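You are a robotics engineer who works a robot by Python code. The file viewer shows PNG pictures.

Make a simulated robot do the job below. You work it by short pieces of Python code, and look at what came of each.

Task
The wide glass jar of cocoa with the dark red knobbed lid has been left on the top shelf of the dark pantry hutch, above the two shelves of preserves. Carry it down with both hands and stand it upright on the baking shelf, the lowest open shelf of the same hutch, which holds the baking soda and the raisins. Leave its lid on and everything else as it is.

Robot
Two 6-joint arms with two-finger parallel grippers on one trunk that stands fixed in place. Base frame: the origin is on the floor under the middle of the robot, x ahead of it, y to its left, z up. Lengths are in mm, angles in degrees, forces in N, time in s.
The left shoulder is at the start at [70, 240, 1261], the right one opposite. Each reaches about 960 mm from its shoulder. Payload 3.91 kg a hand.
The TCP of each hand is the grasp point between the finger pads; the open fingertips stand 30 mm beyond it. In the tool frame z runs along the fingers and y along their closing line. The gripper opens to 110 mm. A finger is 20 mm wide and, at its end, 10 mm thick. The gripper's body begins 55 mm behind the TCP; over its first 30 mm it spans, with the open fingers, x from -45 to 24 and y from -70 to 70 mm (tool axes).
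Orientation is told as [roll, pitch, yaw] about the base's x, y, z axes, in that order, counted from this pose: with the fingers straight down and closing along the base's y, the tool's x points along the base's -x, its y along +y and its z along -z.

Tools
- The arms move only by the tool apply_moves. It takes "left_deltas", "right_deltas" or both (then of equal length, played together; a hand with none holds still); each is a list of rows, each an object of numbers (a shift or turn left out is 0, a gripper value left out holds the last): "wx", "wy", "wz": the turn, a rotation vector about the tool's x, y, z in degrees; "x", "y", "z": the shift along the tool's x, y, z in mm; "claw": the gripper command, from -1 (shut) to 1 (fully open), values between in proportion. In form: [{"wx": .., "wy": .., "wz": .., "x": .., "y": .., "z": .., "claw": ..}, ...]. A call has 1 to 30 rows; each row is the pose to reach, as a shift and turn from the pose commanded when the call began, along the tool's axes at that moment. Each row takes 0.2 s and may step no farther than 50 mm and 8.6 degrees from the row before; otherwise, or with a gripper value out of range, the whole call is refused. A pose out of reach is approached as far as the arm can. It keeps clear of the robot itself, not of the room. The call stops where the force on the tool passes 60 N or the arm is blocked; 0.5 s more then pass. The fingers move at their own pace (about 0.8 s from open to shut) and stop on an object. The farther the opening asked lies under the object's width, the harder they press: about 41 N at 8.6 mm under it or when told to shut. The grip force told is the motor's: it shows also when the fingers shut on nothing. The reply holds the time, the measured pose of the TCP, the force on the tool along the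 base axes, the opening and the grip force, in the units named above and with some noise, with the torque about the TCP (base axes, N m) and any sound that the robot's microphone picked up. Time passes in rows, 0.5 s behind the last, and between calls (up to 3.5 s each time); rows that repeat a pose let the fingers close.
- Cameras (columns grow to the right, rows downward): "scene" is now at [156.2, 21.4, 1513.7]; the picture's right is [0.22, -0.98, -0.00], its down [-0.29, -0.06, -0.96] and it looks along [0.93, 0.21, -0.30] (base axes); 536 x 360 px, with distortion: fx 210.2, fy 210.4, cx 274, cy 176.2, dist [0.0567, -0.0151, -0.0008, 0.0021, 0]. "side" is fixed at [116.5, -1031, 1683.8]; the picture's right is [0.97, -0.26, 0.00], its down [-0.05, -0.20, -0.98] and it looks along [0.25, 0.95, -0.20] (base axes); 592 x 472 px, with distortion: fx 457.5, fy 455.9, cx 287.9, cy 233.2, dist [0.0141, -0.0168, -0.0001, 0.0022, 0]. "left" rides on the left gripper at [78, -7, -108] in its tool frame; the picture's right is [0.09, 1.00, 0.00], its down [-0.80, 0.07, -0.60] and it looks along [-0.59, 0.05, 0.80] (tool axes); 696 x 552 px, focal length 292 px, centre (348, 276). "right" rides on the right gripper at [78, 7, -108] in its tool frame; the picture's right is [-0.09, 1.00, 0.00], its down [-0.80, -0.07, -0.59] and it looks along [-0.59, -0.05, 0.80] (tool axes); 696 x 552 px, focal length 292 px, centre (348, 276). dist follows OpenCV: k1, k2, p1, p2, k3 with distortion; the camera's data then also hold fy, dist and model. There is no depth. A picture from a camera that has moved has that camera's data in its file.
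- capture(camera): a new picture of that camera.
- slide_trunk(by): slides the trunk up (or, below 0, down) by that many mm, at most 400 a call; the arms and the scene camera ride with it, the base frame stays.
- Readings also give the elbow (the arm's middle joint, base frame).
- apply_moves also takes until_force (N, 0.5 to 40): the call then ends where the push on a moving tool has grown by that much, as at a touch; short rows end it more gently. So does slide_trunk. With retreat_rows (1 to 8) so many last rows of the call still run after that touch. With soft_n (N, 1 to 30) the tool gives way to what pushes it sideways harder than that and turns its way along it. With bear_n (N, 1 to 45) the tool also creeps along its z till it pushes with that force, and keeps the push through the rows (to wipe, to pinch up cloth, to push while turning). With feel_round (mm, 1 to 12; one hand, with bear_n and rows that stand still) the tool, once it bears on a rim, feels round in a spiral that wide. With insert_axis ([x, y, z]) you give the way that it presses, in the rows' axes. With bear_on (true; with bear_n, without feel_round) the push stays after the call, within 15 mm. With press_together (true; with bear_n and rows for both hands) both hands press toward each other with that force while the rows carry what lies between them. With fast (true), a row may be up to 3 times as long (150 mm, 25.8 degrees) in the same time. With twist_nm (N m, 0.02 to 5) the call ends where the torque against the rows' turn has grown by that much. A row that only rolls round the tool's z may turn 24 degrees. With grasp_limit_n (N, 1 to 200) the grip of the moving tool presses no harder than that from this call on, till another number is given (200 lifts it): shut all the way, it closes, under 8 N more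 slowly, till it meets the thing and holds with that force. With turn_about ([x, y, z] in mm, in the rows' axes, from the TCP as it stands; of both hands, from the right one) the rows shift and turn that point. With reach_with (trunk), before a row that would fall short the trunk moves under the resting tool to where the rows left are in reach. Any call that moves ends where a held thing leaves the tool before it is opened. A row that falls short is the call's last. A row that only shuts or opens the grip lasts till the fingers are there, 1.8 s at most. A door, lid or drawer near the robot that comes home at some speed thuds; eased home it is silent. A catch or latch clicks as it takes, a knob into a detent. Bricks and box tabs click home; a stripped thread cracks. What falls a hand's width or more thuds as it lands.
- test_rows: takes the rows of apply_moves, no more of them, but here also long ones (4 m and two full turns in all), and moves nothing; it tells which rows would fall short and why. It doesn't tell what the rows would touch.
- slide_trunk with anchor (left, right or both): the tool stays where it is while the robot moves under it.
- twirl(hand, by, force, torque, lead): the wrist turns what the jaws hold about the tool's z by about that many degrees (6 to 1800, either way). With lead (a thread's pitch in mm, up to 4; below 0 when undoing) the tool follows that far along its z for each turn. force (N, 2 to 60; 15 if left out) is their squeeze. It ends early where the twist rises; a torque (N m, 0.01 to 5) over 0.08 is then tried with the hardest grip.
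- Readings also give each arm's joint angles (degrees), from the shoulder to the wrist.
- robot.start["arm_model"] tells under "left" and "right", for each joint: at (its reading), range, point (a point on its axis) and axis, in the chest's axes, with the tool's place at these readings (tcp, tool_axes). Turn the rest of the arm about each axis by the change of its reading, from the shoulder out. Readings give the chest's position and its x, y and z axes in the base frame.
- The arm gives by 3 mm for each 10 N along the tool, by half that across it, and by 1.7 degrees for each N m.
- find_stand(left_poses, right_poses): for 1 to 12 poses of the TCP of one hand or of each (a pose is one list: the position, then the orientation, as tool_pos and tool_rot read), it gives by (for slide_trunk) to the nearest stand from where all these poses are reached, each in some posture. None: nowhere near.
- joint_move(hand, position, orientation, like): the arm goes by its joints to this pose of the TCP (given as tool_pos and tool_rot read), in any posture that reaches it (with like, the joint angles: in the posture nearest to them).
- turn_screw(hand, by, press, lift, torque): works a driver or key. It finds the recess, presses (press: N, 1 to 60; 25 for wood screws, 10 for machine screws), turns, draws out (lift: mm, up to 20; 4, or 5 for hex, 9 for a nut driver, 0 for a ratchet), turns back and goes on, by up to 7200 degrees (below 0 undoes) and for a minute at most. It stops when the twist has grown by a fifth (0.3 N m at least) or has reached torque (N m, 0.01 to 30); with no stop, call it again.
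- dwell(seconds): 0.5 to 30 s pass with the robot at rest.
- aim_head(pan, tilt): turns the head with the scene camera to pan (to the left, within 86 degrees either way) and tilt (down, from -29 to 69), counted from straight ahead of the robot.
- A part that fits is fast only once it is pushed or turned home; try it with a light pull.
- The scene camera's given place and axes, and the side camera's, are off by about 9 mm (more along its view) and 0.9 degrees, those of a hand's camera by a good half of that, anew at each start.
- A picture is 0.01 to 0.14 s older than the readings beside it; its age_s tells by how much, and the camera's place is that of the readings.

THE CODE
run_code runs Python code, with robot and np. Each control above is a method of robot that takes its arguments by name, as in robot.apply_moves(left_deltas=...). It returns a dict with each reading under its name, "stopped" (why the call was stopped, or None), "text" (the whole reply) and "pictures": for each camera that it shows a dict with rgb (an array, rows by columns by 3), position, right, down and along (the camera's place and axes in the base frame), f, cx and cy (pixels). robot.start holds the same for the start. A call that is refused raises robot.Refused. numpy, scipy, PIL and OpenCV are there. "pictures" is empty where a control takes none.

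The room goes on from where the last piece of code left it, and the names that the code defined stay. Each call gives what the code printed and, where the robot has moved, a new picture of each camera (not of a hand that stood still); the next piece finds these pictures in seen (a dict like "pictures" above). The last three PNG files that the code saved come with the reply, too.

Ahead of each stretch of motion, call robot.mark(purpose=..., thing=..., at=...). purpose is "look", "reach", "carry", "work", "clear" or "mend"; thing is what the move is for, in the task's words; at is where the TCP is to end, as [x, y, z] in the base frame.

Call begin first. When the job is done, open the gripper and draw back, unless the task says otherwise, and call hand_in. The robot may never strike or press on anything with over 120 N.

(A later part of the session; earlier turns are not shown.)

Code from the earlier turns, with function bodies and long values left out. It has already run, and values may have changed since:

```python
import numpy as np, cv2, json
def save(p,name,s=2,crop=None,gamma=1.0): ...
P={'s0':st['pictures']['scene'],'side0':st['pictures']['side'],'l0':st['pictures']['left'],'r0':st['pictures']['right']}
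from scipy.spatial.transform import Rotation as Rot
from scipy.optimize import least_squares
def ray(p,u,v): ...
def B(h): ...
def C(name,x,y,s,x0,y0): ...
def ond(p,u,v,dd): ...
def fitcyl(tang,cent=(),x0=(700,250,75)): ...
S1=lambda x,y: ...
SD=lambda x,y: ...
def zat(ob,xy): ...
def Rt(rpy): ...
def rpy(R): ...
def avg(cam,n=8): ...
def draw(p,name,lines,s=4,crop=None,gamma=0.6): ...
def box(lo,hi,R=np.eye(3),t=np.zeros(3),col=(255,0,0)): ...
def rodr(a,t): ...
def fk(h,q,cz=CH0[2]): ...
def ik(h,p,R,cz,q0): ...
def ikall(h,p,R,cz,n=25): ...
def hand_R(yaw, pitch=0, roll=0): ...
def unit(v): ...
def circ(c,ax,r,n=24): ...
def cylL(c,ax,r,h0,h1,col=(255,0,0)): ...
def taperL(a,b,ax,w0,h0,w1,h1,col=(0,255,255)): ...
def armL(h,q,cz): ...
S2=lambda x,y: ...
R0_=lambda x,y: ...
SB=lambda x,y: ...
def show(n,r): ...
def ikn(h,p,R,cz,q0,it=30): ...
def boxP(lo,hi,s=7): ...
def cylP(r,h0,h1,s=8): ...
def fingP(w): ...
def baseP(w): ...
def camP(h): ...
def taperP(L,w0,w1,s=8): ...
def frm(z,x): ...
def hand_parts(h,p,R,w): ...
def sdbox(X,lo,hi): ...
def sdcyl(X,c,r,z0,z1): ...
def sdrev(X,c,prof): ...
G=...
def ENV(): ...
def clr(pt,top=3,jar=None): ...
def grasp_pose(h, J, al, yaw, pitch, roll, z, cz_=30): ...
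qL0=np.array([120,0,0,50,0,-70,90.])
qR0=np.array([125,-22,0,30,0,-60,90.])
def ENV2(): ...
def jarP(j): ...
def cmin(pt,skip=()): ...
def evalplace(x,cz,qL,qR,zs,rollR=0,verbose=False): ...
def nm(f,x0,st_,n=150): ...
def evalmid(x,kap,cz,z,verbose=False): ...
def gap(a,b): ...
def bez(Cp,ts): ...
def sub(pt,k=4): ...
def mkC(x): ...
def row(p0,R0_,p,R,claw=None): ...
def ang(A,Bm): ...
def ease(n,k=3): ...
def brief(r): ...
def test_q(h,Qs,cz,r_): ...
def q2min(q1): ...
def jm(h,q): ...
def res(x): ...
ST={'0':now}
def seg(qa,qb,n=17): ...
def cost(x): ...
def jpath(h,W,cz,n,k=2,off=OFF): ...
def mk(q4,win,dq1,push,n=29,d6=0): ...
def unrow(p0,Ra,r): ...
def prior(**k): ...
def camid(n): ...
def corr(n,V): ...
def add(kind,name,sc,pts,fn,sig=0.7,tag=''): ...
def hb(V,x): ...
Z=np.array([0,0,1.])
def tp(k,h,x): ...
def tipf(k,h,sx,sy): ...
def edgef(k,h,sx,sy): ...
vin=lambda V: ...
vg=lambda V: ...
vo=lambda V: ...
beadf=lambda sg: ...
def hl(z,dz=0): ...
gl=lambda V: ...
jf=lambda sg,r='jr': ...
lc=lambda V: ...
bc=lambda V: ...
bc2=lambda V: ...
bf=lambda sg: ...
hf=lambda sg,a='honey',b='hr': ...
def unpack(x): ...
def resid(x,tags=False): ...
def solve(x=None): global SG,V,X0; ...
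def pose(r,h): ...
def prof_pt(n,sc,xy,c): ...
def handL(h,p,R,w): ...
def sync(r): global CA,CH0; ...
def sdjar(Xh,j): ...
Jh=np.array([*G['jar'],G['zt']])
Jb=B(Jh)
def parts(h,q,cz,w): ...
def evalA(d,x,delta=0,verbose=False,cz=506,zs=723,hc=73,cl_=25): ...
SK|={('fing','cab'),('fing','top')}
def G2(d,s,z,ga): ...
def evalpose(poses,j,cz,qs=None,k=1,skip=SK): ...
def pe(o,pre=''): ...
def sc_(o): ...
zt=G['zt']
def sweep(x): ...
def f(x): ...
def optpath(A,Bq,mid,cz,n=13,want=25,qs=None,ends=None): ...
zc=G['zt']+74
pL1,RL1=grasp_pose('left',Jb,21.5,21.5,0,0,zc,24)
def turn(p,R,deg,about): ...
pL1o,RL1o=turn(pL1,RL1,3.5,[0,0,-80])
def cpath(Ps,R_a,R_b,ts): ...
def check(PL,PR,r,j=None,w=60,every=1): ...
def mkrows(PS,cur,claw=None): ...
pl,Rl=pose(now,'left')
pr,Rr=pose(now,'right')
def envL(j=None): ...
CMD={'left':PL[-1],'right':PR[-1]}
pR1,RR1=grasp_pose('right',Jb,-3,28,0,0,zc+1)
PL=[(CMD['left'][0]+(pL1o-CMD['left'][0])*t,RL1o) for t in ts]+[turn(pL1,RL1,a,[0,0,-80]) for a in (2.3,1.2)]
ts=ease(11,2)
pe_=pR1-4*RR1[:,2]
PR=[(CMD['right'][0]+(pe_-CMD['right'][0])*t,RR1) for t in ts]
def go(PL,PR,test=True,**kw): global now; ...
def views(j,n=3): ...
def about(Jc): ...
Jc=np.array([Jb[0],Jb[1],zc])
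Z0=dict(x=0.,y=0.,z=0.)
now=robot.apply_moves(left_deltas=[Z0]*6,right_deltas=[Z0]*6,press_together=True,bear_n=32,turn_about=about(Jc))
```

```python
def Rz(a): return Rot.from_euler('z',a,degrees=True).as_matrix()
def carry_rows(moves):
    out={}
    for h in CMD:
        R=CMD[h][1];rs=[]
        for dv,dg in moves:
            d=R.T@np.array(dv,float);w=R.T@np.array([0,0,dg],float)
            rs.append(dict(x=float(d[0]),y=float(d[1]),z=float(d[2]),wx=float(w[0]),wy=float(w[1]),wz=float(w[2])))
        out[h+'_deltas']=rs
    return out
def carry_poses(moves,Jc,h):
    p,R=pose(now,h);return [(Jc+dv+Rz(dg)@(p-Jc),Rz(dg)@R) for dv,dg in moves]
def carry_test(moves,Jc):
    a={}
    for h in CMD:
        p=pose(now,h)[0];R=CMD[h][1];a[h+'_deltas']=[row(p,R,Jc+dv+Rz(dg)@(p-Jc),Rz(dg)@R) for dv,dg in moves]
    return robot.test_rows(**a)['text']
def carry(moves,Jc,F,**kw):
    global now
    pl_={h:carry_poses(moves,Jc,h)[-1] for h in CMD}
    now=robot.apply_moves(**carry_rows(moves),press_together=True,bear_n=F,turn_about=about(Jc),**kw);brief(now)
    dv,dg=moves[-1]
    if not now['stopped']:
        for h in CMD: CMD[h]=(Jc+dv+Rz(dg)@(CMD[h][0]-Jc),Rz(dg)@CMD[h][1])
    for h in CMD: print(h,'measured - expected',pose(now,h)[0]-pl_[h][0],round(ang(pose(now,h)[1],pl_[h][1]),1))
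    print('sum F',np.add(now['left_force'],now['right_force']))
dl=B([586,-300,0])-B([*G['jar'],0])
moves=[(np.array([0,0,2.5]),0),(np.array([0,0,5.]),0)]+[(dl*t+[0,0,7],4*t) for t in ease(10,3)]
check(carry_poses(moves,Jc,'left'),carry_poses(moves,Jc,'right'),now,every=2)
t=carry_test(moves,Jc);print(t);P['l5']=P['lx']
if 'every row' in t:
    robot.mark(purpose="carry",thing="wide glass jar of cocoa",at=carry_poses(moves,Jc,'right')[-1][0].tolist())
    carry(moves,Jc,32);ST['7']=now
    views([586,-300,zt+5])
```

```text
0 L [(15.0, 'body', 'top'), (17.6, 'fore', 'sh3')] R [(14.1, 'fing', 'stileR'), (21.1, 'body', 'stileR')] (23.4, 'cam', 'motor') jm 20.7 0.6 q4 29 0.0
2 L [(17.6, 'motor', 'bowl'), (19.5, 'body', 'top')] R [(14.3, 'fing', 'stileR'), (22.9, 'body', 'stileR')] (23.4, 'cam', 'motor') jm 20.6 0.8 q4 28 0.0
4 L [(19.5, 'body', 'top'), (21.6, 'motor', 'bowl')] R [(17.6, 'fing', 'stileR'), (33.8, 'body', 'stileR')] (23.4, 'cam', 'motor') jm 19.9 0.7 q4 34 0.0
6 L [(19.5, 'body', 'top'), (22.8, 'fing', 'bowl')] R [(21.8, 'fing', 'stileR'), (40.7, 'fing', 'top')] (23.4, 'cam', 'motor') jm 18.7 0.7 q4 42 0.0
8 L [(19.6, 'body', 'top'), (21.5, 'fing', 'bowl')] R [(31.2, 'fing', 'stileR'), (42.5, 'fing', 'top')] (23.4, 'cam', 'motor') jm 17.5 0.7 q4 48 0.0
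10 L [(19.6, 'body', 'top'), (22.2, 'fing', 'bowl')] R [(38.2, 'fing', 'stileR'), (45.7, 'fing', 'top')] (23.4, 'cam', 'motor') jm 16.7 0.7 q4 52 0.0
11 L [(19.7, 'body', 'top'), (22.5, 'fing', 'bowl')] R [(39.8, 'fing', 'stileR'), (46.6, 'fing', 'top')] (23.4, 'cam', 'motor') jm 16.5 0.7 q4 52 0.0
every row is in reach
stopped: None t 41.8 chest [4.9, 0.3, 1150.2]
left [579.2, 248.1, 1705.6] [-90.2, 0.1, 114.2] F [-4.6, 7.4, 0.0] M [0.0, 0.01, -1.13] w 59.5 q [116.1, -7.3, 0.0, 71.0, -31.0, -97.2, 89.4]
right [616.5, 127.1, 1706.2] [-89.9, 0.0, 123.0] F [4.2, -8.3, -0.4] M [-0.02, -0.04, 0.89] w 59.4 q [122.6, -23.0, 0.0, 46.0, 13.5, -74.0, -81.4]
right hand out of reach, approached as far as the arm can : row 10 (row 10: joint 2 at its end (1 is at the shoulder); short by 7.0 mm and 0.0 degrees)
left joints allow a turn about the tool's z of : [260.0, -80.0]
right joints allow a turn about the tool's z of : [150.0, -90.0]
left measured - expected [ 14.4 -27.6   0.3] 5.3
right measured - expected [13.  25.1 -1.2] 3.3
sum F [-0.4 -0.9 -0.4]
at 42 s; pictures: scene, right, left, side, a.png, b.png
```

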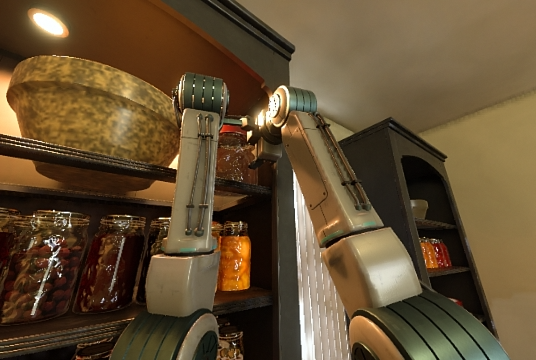

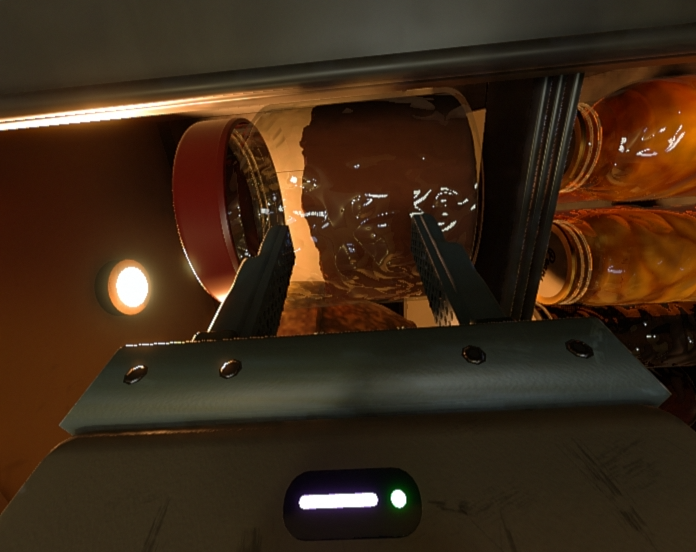

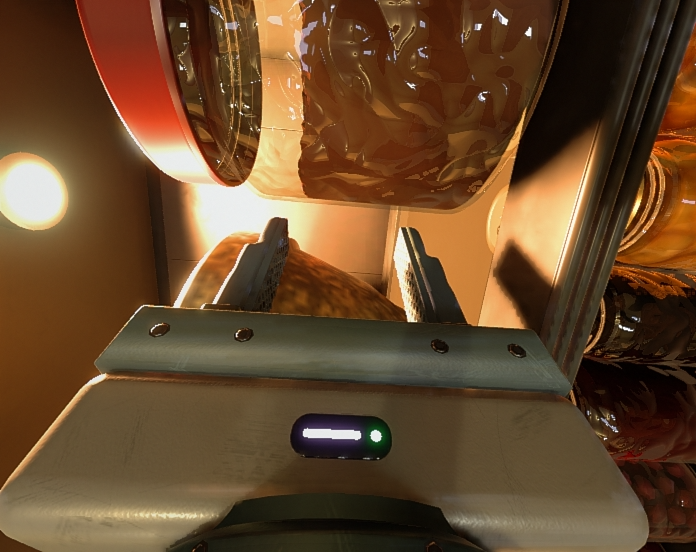

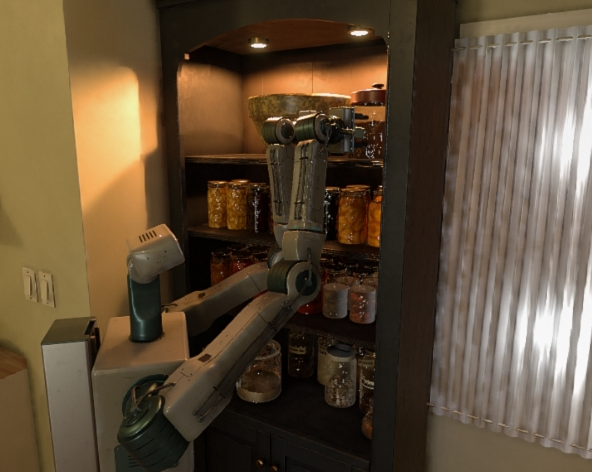

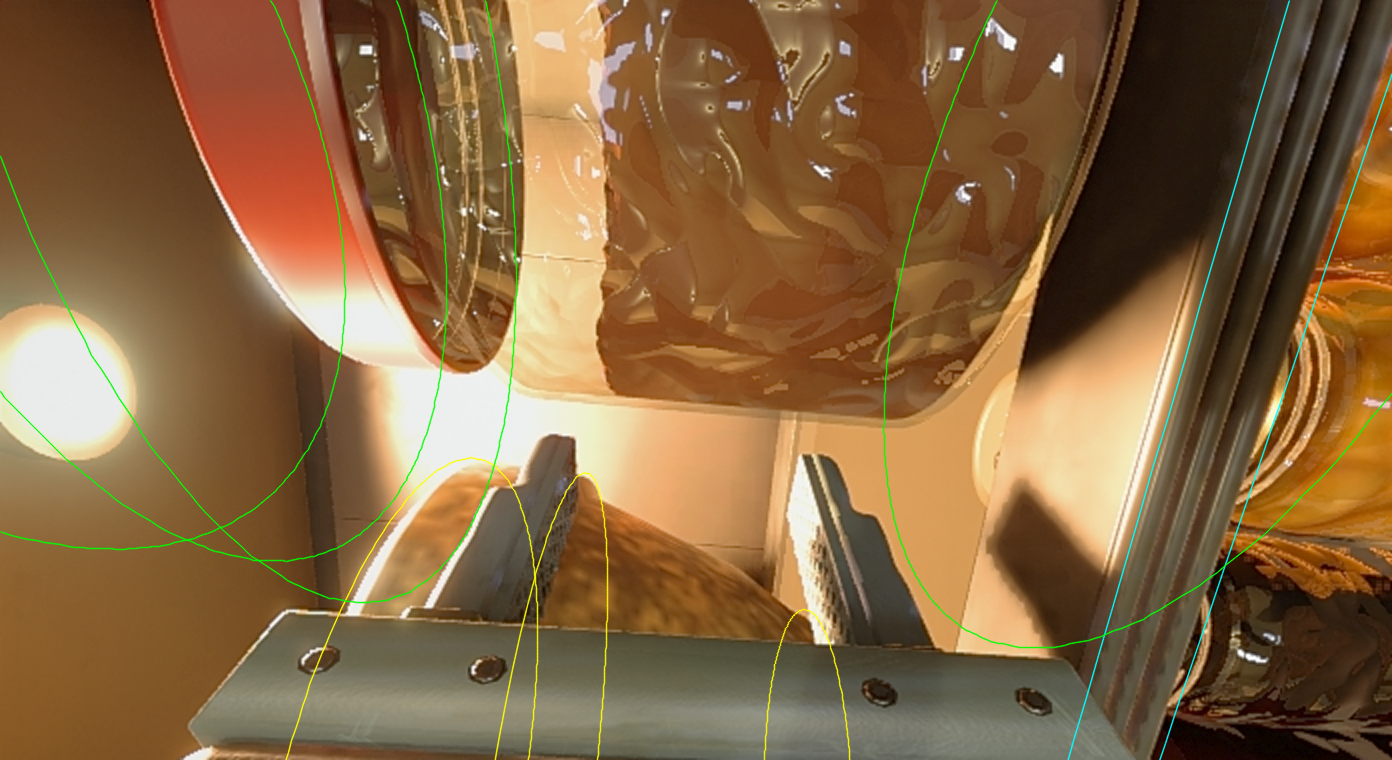

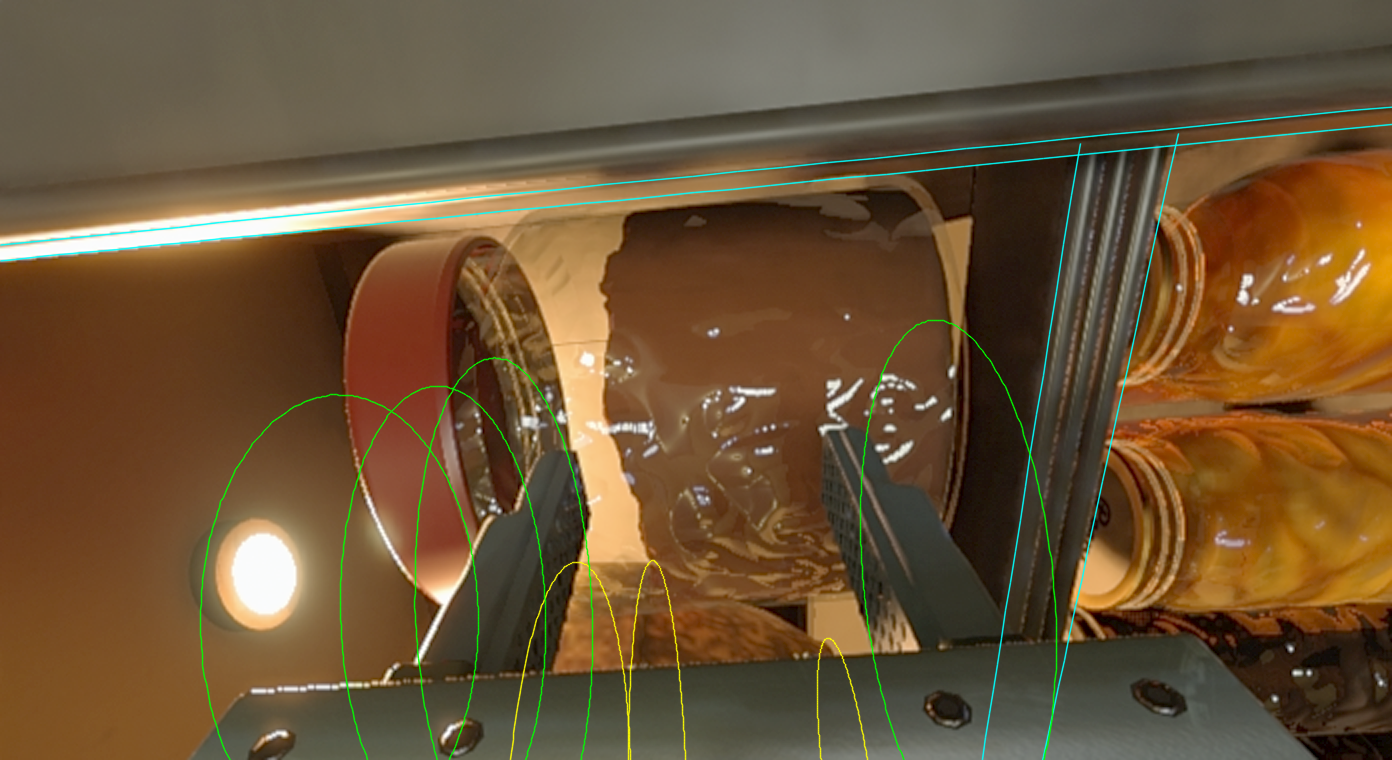

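```python
P['l6']=avg('left');P['r3']=avg('right');P['s7']=avg('scene');P['side5']=avg('side')
def jarfit(obs,j0):
    rs=[]
    for n,sc,xy,sg,rr in obs:
        s_,x0,y0=sc if isinstance(sc,tuple) else (sc,0,0)
        rs.append((*ray(corr(n,V),x0+(xy[0]+.5)/s_-.5,y0+(xy[1]+.5)/s_-.5),sg,rr))
    def res(x):
        c=B([*x,0])[:2];return [np.array([-d[1],d[0]])@(o[:2]-c)/np.hypot(*d[:2])-sg*rr for o,d,sg,rr in rs]
    s=least_squares(res,j0);return s.x,s.fun
jr=G['jr']
print(jarfit([('l6',2,(600,399),1,jr),('l6',2,(860,425),1,jr),('l6',2,(420,369),1,74.5),('r3',2,(600,206),-1,jr),('r3',2,(850,177),-1,jr),('r3',2,(440,239),-1,74.5),('r3',2,(780,604),1,jr)],G['jar']))
jn,_=jarfit([('l6',2,(600,399),1,jr),('l6',2,(860,425),1,jr),('r3',2,(600,206),-1,jr),('r3',2,(850,177),-1,jr),('r3',2,(780,604),1,jr)],G['jar'])
print(gap(hand_parts('left',*pose(now,'left'),60),hand_parts('right',*pose(now,'right'),60)))
draw(corr('l6',V),'a.png',envL([*jn,zt]),2,(0,0,696,380),0.7);draw(corr('r3',V),'b.png',envL([*jn,zt]),2,(0,0,696,380),0.6)
save(np.hstack([P['l6']['rgb'][200:330,190:310],P['l6']['rgb'][200:330,380:480]]),'c.png',7,gamma=0.6)
```

```text
(array([ 659.8, -344.4]), array([-0.7,  0.6,  1.8,  0.6, -0.8, -1.3, -0.3]))
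(2.3, 'cam', 'motor')
at 42 s; pictures: a.png, b.png, c.png
```

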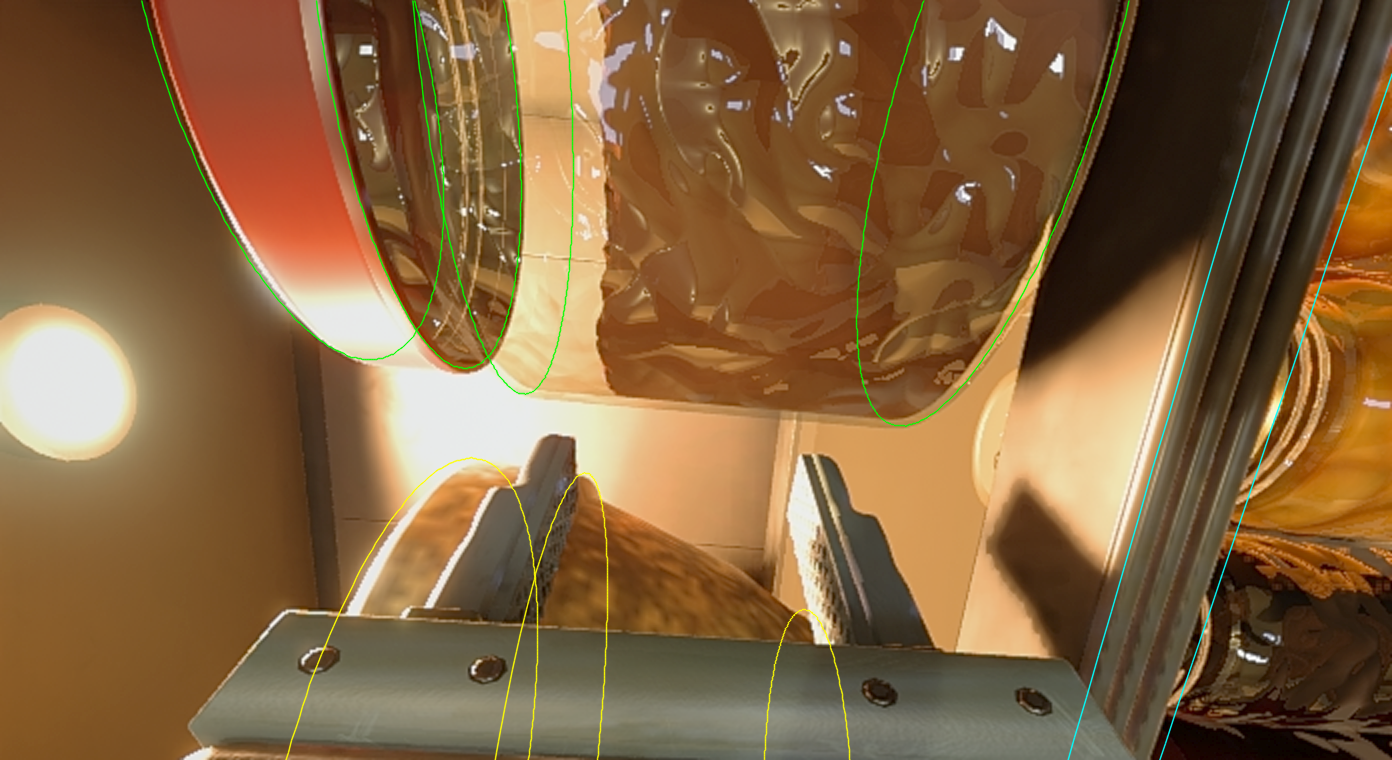

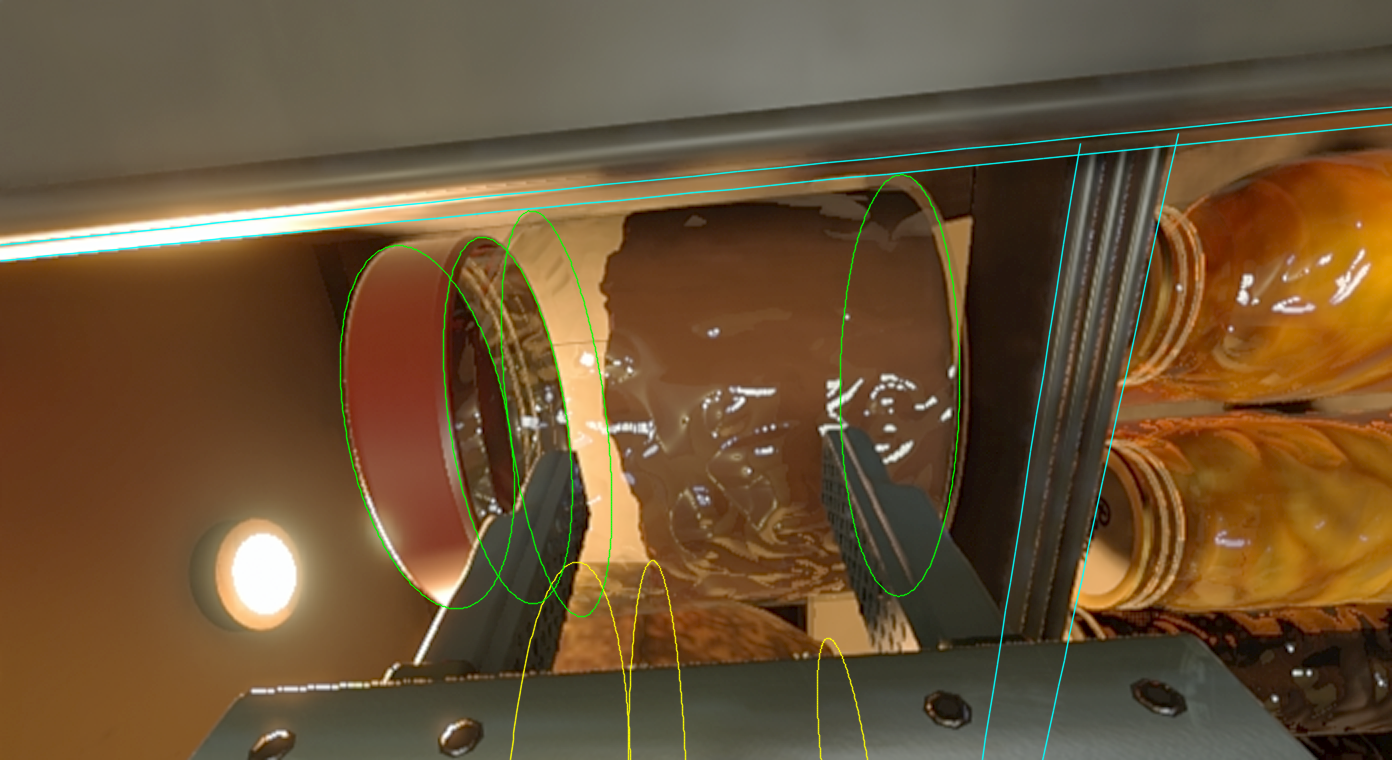

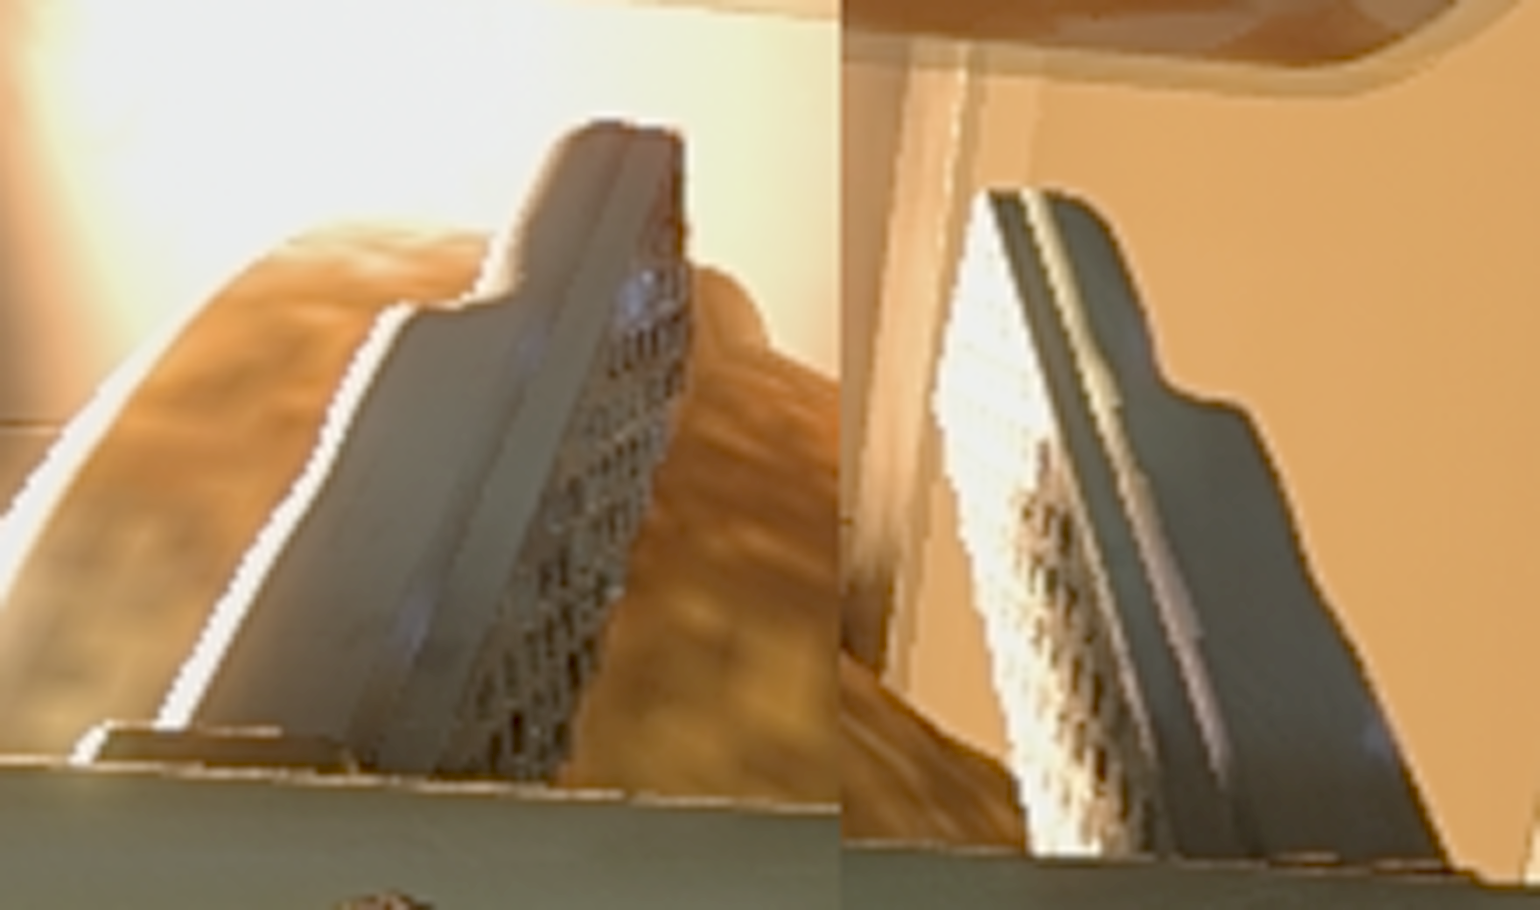

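```python
G['jar']=jn.copy();Jh=np.array([*jn,zt]);Jb=B(Jh);sync(ST['5'])
G['bowl']=np.array([740.,-49.]);G['bprof']=[(103,1625),(164,1750),(173,1757),(176,1816)];G['sR']=-415.;E=ENV2()
def g1(x,shift,delta,verbose=False,hc=70,clz=21):
    yl,yr,cz=x;J=Jb+shift*np.array([np.cos(np.radians(100)),np.sin(np.radians(100)),0])
    pl,Rl=grasp_pose('left',J,yl,yl,0,0,zt+hc,clz);pr,Rr=grasp_pose('right',J,min(yl-delta,yr),yr,0,0,zt+hc)
    a,e1=ikn('left',pl,Rl,cz,qL0);b,e2=ikn('right',pr,Rr,cz,qR0)
    cl=cmin(parts('left',a,cz,60),SK);cr=cmin(parts('right',b,cz,60),SK);m=min(jm('right',b).min(),(b[3]-18)/3)
    if verbose: print(shift,delta,np.array(x),b,clr(parts('left',a,cz,60),4),clr(parts('right',b,cz,60),2))
    return min(cl[0],cr[0])-20*max(0,0.8-m)-5*(e1+e2)-max(0,yl-delta-yr)
for delta in (0,8,16):
  for shift in (0,7,14,21,28):
    x=nm(lambda x:-g1(x,shift,delta),[20+shift/2,29,1160],[3,2,15],110);g1(x,shift,delta,True)
```

```text
left model off [ 4.7 -1.6 -2.7] [ 0.4 -3.8 -0.2]
right model off [ 6.  -1.3 -3.3] [-2.  -6.1 -2.7]
0 0 [  17.3   26.8 1156.5] [128.9 -21.5   0.   20.4  11.6 -55.5 -83. ] [(-2.2, 'fore', 'top'), (0.1, 'fore', 'sh3'), (1.6, 'elbow', 'sh3'), (10.0, 'body', 'bowl')] [(-2.2, 'body', 'stileR'), (0.4, 'fing', 'stileR')]
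7 0 [  24.6   27.5 1169.7] [127.6 -22.1   0.   20.4  11.5 -54.1 -83.3] [(4.3, 'fore', 'sh3'), (8.0, 'elbow', 'sh3'), (10.0, 'body', 'top'), (14.7, 'body', 'bowl')] [(-5.0, 'body', 'stileR'), (10.0, 'body', 'top')]
14 0 [  23.8   29.2 1171.1] [127.4 -22.2   0.   20.4  13.6 -53.8 -84.5] [(1.1, 'fore', 'sh3'), (2.3, 'elbow', 'sh3'), (6.3, 'body', 'bowl'), (8.4, 'fore', 'top')] [(-1.8, 'body', 'stileR'), (10.0, 'body', 'top')]
21 0 [  30.2   29.8 1171.5] [127.4 -22.5   0.   19.5  13.3 -52.5 -83.8] [(8.9, 'fore', 'sh3'), (10.0, 'body', 'top'), (11.3, 'body', 'bowl'), (12.2, 'elbow', 'sh3')] [(-2.3, 'body', 'stileR'), (6.2, 'body', 'top')]
28 0 [  28.1   35.7 1192.6] [122.8 -22.2   0.   25.3  20.4 -54.2 -89.9] [(-0.9, 'elbow', 'sh3'), (1.4, 'body', 'bowl'), (2.2, 'fore', 'sh3'), (7.4, 'motor', 'bowl')] [(-1.3, 'body', 'stileR'), (10.0, 'body', 'top')]
0 8 [  20.2   24.3 1150.1] [129.9 -22.    0.   20.4   8.1 -56.7 -80.4] [(4.3, 'fore', 'sh3'), (7.1, 'fore', 'top'), (9.2, 'elbow', 'sh3'), (10.0, 'body', 'top')] [(4.3, 'body', 'stileR'), (5.3, 'fing', 'stileR')]
7 8 [  19.5   30.3 1159.7] [126.  -21.3   0.   26.3  14.8 -58.3 -85.2] [(0.4, 'fore', 'sh3'), (0.4, 'fore', 'top'), (1.4, 'elbow', 'sh3'), (6.3, 'body', 'bowl')] [(0.4, 'body', 'stileR'), (4.9, 'fing', 'stileR')]
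14 8 [  23.6   29.5 1168. ] [125.2 -22.2   0.   26.5  12.8 -57.7 -84. ] [(1.0, 'fore', 'sh3'), (2.9, 'elbow', 'sh3'), (6.0, 'body', 'bowl'), (8.1, 'fore', 'top')] [(1.0, 'body', 'stileR'), (10.0, 'body', 'top')]
21 8 [  26.7   30.9 1166.7] [127.8 -22.1   0.   20.6  15.8 -54.2 -85.6] [(2.4, 'fore', 'sh3'), (4.8, 'body', 'bowl'), (6.2, 'elbow', 'sh3'), (10.0, 'body', 'top')] [(2.4, 'body', 'stileR'), (10.0, 'body', 'top')]
28 8 [  30.    33.3 1174.7] [127.  -22.2   0.   20.4  18.6 -53.1 -87.7] [(3.9, 'fore', 'sh3'), (4.2, 'body', 'bowl'), (7.1, 'elbow', 'sh3'), (10.0, 'body', 'top')] [(3.8, 'body', 'stileR'), (10.0, 'body', 'top')]
0 16 [  20.7   23.2 1141.8] [130.8 -22.2   0.   21.    6.9 -58.2 -79.2] [(8.5, 'fore', 'sh3'), (9.5, 'fore', 'top'), (10.0, 'body', 'top'), (13.5, 'elbow', 'sh3')] [(8.6, 'fing', 'stileR'), (12.1, 'body', 'stileR')]
7 16 [  23.2   25.3 1146. ] [130.5 -22.2   0.   20.5   9.3 -57.1 -80.7] [(8.5, 'fore', 'sh3'), (10.0, 'body', 'top'), (12.2, 'body', 'bowl'), (12.5, 'fore', 'top')] [(10.6, 'body', 'stileR'), (12.2, 'fing', 'stileR')]
14 16 [  25.8   27.5 1151.4] [129.8 -22.2   0.   20.4  11.8 -56.1 -82.3] [(8.7, 'fore', 'sh3'), (9.9, 'body', 'bowl'), (10.0, 'body', 'top'), (13.0, 'elbow', 'sh3')] [(8.7, 'body', 'stileR'), (11.1, 'body', 'top')]
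21 16 [  28.8   29.8 1158. ] [129.  -22.2   0.   20.5  14.4 -55.1 -84.2] [(8.5, 'body', 'bowl'), (9.3, 'fore', 'sh3'), (10.0, 'body', 'top'), (13.3, 'elbow', 'sh3')] [(8.4, 'body', 'stileR'), (10.0, 'body', 'top')]
28 16 [  31.2   33.5 1171.9] [125.1 -22.2   0.   25.5  17.7 -56.4 -87. ] [(6.4, 'body', 'bowl'), (7.0, 'fore', 'sh3'), (10.0, 'body', 'top'), (10.4, 'elbow', 'sh3')] [(6.4, 'body', 'stileR'), (10.0, 'body', 'top')]
at 42 s; pictures: none, as the robot has not moved
```

```python
zc=zt+71
pL1,RL1=grasp_pose('left',Jb,20.5,20.5,0,0,zc,20);pR1,RR1=grasp_pose('right',Jb,9,24.5,0,0,zc)
pL1o,RL1o=turn(pL1,RL1,3.5,[0,0,-80])
u=unit(pose(now,'left')[0]-pose(now,'right')[0])
CMD['left']=(pose(now,'left')[0]-1.3*u,Rz(-.4)@CMD['left'][1]);CMD['right']=(pose(now,'right')[0]+1.3*u,Rz(-.4)@CMD['right'][1])
pLq=pL1o-70*RL1o[:,2];pRq=pR1-85*RR1[:,2]-3*RR1[:,0];RRq=Rz(2.5)@RR1
ts=ease(5,1)
PL=cpath([CMD['left'][0],pLq],CMD['left'][1],RL1o,ts);PR=cpath([CMD['right'][0],pRq],CMD['right'][1],RRq,ts)
check(PL,PR,now,Jh)
robot.mark(purpose="mend",thing="wide glass jar of cocoa",at=pR1.tolist())
go(PL,PR);sync(now)
views(Jh)
```

```text
0 L [(19.5, 'fing', 'JAR'), (19.9, 'body', 'top')] R [(24.6, 'fing', 'JAR'), (39.7, 'fing', 'top')] (3.1, 'cam', 'motor') jm 15.1 -0.1 q4 47 0.0
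1 L [(16.9, 'body', 'top'), (19.0, 'fing', 'JAR')] R [(31.0, 'fing', 'JAR'), (37.2, 'fing', 'top')] (5.1, 'cam', 'motor') jm 16.1 0.1 q4 49 0.0
2 L [(14.5, 'body', 'top'), (19.3, 'fing', 'JAR')] R [(31.4, 'fing', 'stileR'), (35.4, 'fing', 'top')] (18.6, 'cam', 'motor') jm 17.2 0.3 q4 51 0.0
3 L [(12.2, 'body', 'top'), (20.4, 'fing', 'JAR')] R [(23.4, 'fing', 'stileR'), (34.7, 'fing', 'top')] (33.6, 'cam', 'motor') jm 18.3 0.6 q4 53 0.0
4 L [(11.0, 'body', 'top'), (21.3, 'fing', 'JAR')] R [(19.7, 'fing', 'stileR'), (34.7, 'fing', 'top')] (41.2, 'cam', 'motor') jm 18.8 0.9 q4 53 0.0
stopped: None t 43.4 chest [4.2, 1.3, 1150.0]
left [593.4, 281.5, 1695.0] [-90.2, 0.1, 113.9] F [0.4, -0.4, 0.4] M [0.01, 0.03, 0.02] w 59.5 q [114.4, -3.9, 0.0, 71.9, -27.6, -95.8, 88.7]
right [617.3, 93.3, 1695.2] [-89.5, 0.1, 116.8] F [-0.3, -0.4, -0.3] M [-0.01, 0.02, 0.0] w 59.4 q [119.4, -22.7, 0.0, 53.0, 6.8, -79.4, -80.4]
left joints allow a turn about the tool's z of : [260.0, -80.0]
right joints allow a turn about the tool's z of : [250.0, -90.0]
left measured - planned [ 0.5  0.6 -1.2] 0.2
right measured - planned [-3.3  2.4 -1. ] 0.5
left model off [ 3.2 -2.6 -3.1] [-2.  -2.9  1.6]
right model off [ 4.  -4.2 -2.6] [ 0.7 -4.3  0.3]
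at 43 s; pictures: scene, right, left, side, a.png, b.png
```

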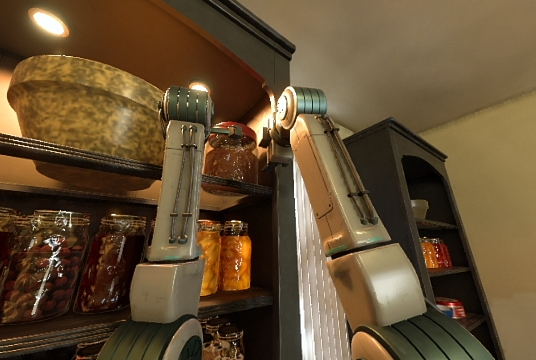

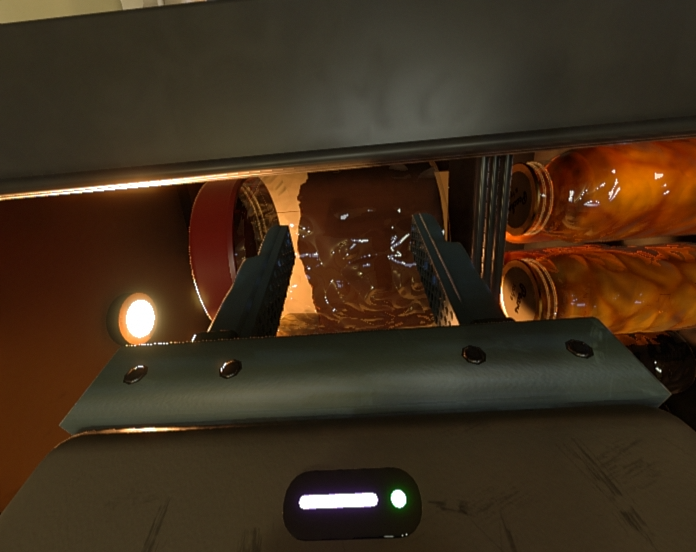

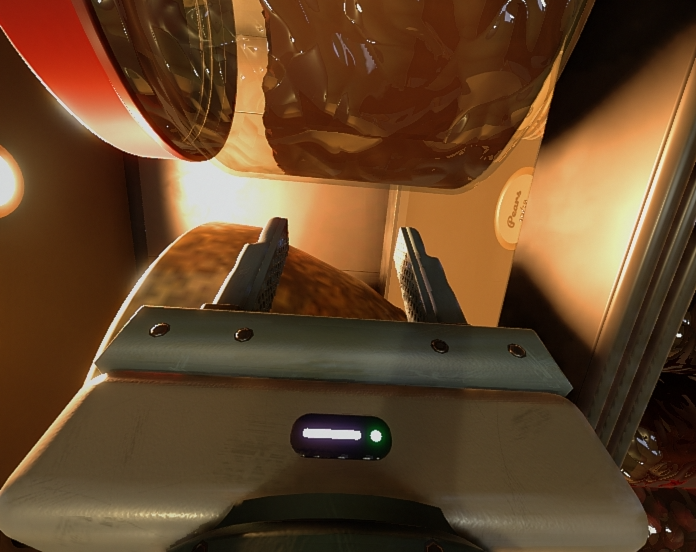

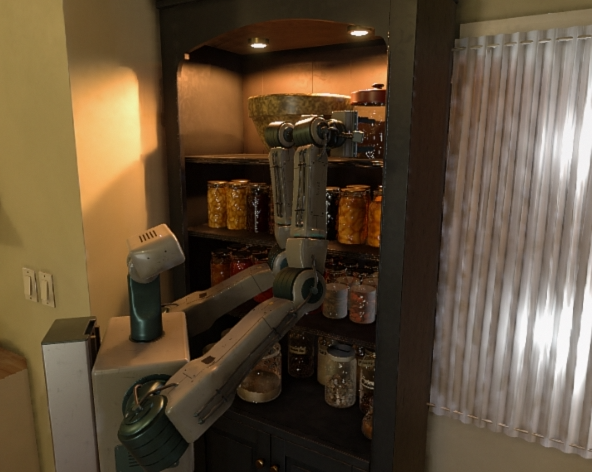

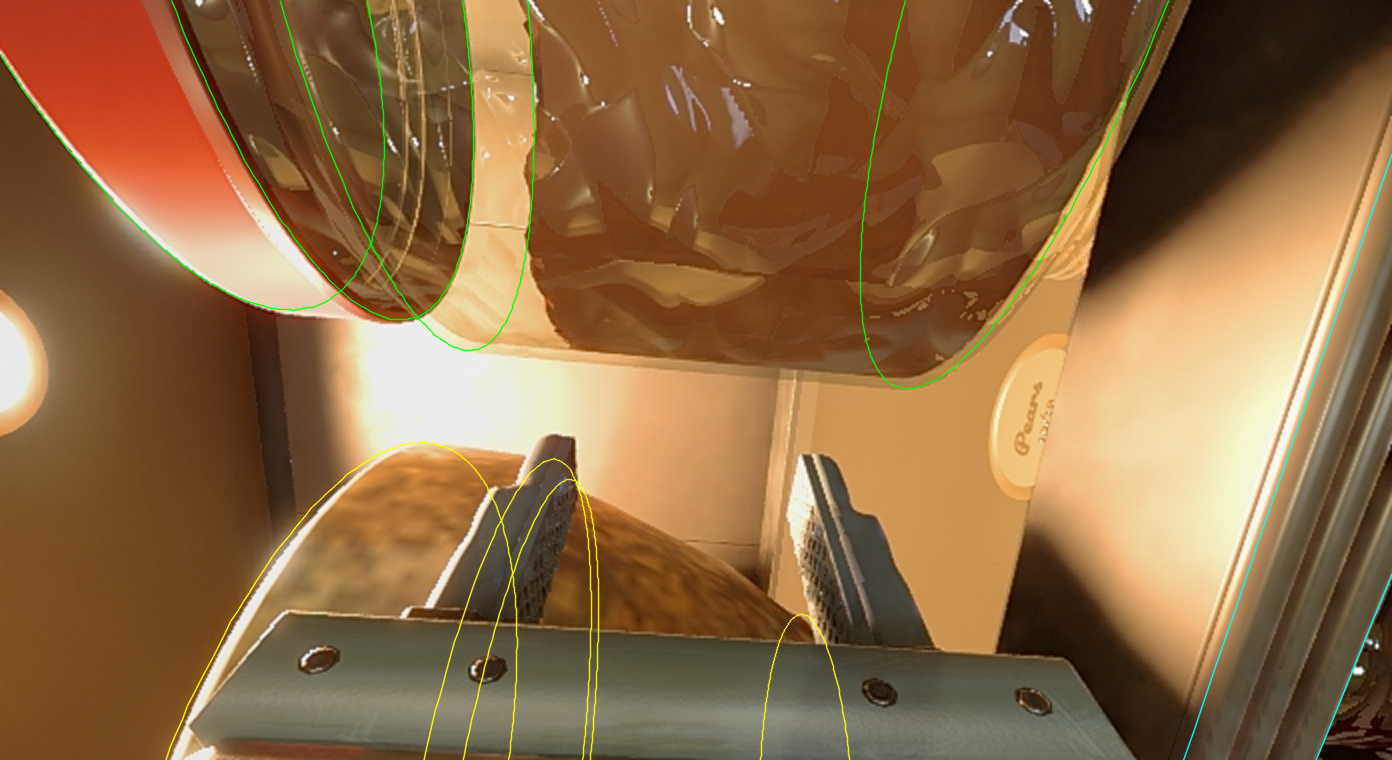

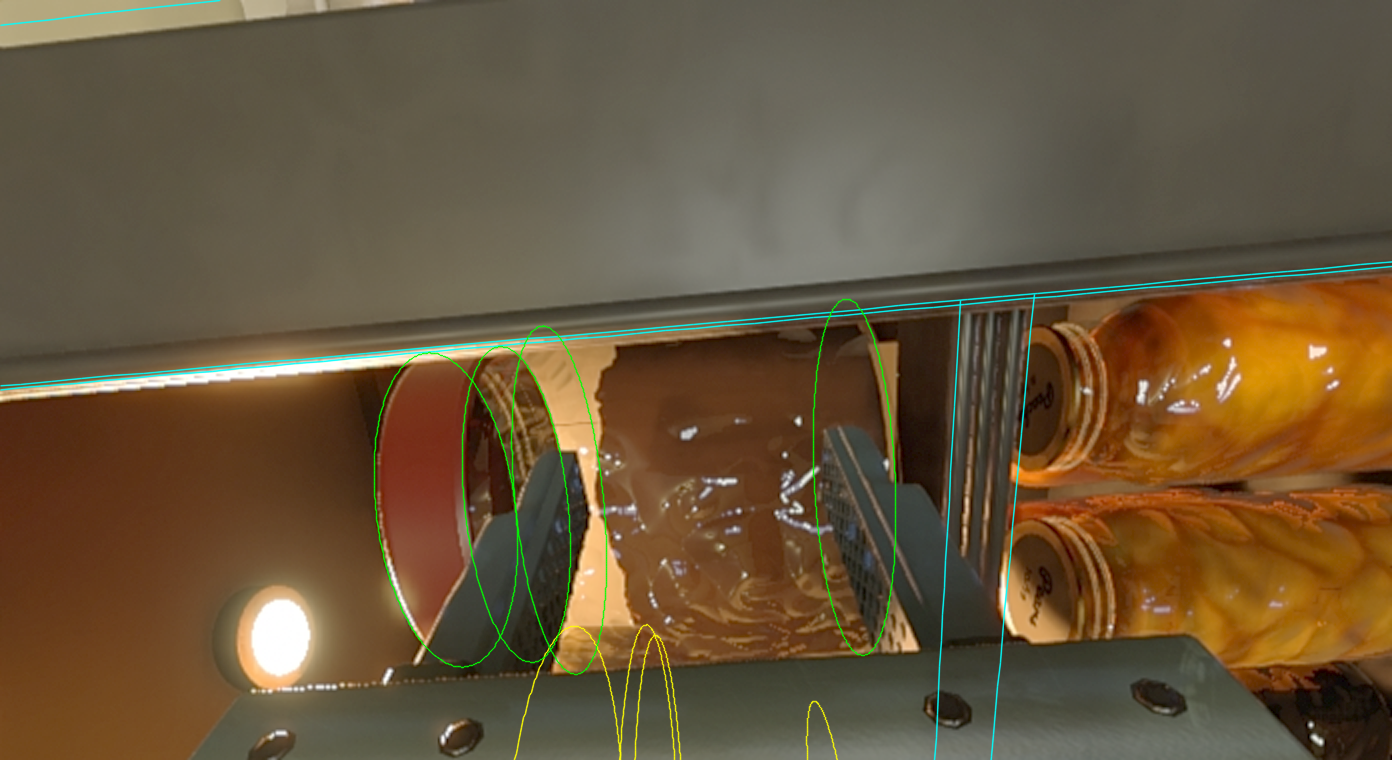

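```python
G['sR']=-413.5;E=ENV2()
CMD['right']=(pose(now,'right')[0]+[0.8,0.5,0.5],CMD['right'][1]);CMD['left']=(pose(now,'left')[0]+[0.3,0,0],CMD['left'][1])
pR1,RR1=grasp_pose('right',Jb,8,24.5,0,0,zc);RRe=Rz(.7)@RR1
ts=ease(9,2)
PL=[(CMD['left'][0]+(pL1o-CMD['left'][0])*t,RL1o) for t in ts]+[turn(pL1,RL1,a,[0,0,-80]) for a in (2.,.7)]
pe_=pR1-3*RR1[:,2]
PR=cpath([CMD['right'][0],pe_-40*RR1[:,2],pe_],CMD['right'][1],RRe,ease(11,2))
check(PL,PR,now,Jh,every=2)
robot.mark(purpose="mend",thing="wide glass jar of cocoa",at=pR1.tolist())
ok=go(PL,PR,until_force=7);ST['8']=now
```

```text
0 L [(9.8, 'body', 'top'), (19.3, 'fing', 'JAR')] R [(20.5, 'fing', 'stileR'), (33.0, 'fing', 'top')] (38.1, 'cam', 'motor') jm 18.9 0.6 q4 53 0.0
2 L [(10.1, 'body', 'top'), (12.2, 'fing', 'JAR')] R [(13.0, 'fing', 'stileR'), (30.7, 'fing', 'top')] (39.5, 'cam', 'motor') jm 19.7 0.7 q4 49 0.0
4 L [(7.1, 'fing', 'JAR'), (10.5, 'body', 'top')] R [(8.0, 'fing', 'stileR'), (22.3, 'fing', 'JAR')] (40.6, 'cam', 'motor') jm 20.6 0.8 q4 44 0.0
6 L [(6.0, 'fing', 'JAR'), (10.2, 'fore', 'sh3')] R [(5.9, 'fing', 'stileR'), (12.0, 'fing', 'JAR')] (41.1, 'cam', 'motor') jm 21.5 0.9 q4 38 0.0
8 L [(5.9, 'fing', 'JAR'), (7.9, 'fore', 'sh3')] R [(3.8, 'fing', 'JAR'), (4.9, 'fing', 'stileR')] (41.1, 'cam', 'motor') jm 21.9 1.0 q4 31 0.0
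10 L [(1.2, 'fing', 'JAR'), (5.3, 'fore', 'sh3')] R [(0.6, 'fing', 'JAR'), (4.1, 'fing', 'stileR')] (42.3, 'cam', 'motor') jm 22.3 1.0 q4 26 0.0
stopped: None t 48.1 chest [4.3, 1.4, 1150.0]
left [659.3, 305.4, 1697.2] [-90.0, 0.1, 111.4] F [-0.7, 1.1, 0.0] M [0.01, 0.02, -0.05] w 59.5 q [115.1, -0.5, 0.0, 61.2, -21.9, -86.4, 91.8]
right [693.2, 122.1, 1696.0] [-89.8, -0.2, 114.9] F [-0.3, 0.1, 0.4] M [0.0, -0.03, 0.01] w 59.4 q [128.5, -22.1, 0.0, 24.9, 8.0, -59.8, -80.2]
left joints allow a turn about the tool's z of : [260.0, -80.0]
right joints allow a turn about the tool's z of : [250.0, -90.0]
left measured - planned [ 1.  -0.4  1. ] 0.2
right measured - planned [-1.9  0.1 -0.2] 0.4
at 48 s; pictures: scene, right, left, side
```

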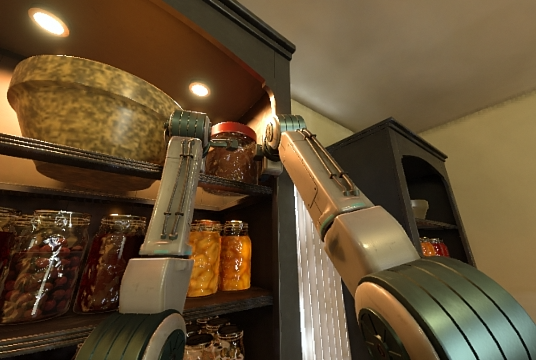

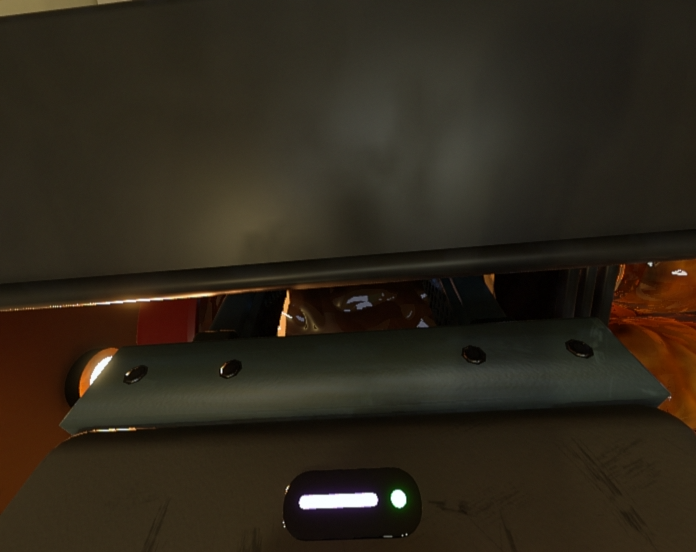

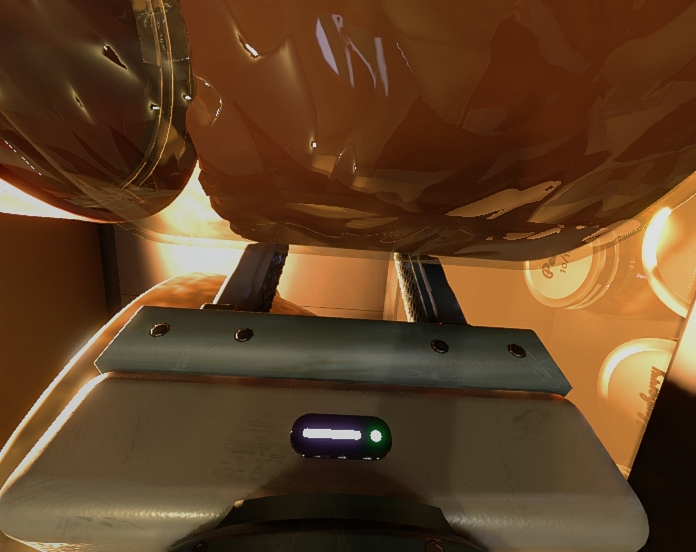

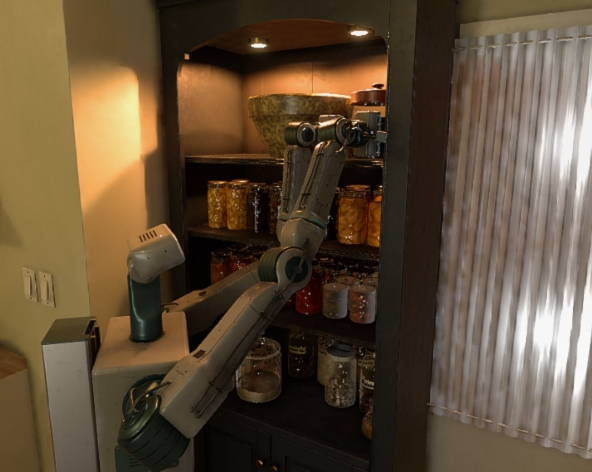

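```python
Jc=np.array([Jb[0],Jb[1],zc]);P['l7']=avg('left',3)
def piv_rows(h,seq,Jc,cpt):
    p,Rm=pose(now,h);R=CMD[h][1];c=p+Rm@np.array(cpt,float);rs=[]
    for dv,dg,own in seq:
        sh=Rz(dg)@((Rz(own)-np.eye(3))@(Jc-c))+np.array(dv,float);d=R.T@sh;w=R.T@np.array([0,0,dg+own],float)
        rs.append(dict(x=float(d[0]),y=float(d[1]),z=float(d[2]),wx=float(w[0]),wy=float(w[1]),wz=float(w[2])))
    return rs
fr=[0,.15,.4,.65,.85,1,1,1,1,1,1,1];lz=[0]*7+[2.5,5,5,5,5]
rl=piv_rows('left',[([0,0,z],0,-3.4*f) for f,z in zip(fr,lz)],Jc,[10,0,20]);rr=piv_rows('right',[([0,0,z],0,3.0*f) for f,z in zip(fr,lz)],Jc,[-10,0,30])
robot.mark(purpose="carry",thing="wide glass jar of cocoa",at=(pose(now,'right')[0]+[0,0,5]).tolist())
prev=now
now=robot.apply_moves(left_deltas=rl,right_deltas=rr,press_together=True,bear_n=42,turn_about=about(Jc));brief(now);ST['9']=now
CMD['left']=(pose(now,'left')[0],Rz(-3.4)@CMD['left'][1]);CMD['right']=(pose(now,'right')[0],Rz(3.0)@CMD['right'][1])
for h in CMD: print(h,'moved',pose(now,h)[0]-pose(prev,h)[0])
print('sum',np.add(now['left_mean force'],now['right_mean force']))
views(Jh)
```

```text
stopped: stopped in row 9 (right hand): the arm was blocked (upper arm on the robot's body); the commanded pose is now the measured one t 50.3 chest [3.0, 2.0, 1149.4]
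left [658.7, 284.4, 1699.7] [-90.5, 0.4, 109.7] F [-1.7, 1.8, -0.7] M [0.05, 0.04, 0.03] w 59.5 q [115.1, -2.1, 0.0, 61.3, -21.6, -86.4, 92.5]
right [690.6, 142.8, 1699.5] [-90.4, -0.5, 116.6] F [-2.8, -0.9, -0.7] M [0.02, -0.03, 0.05] w 59.4 q [131.9, -22.9, 0.0, 17.9, 10.6, -55.0, -80.4]
right hand out of reach, approached as far as the arm can : row 8 (row 8: joint 2 at its end (1 is at the shoulder); short by 1.0 mm and 0.0 degrees)
left joints allow a turn about the tool's z of : [260.0, -80.0]
right joints allow a turn about the tool's z of : [250.0, -90.0]
the right upper arm leant on something, up to 65 N : 
hardest press of base, trunk or arm so far : 61 N
stops so far : 1
stopped in row 9 (right hand) : the arm was blocked (upper arm on the robot's body); the commanded pose is now the measured one
left moved [ -0.6 -21.    2.5]
right moved [-2.6 20.7  3.5]
Traceback (most recent call last):
  File "code48", line 16, in <module>
    print('sum',np.add(now['left_mean force'],now['right_mean force']))
                       ~~~^^^^^^^^^^^^^^^^^^^
KeyError: 'left_mean force'
at 50 s; hardest press of base, trunk or arm so far: 61 N; pictures: scene, right, left, side
```

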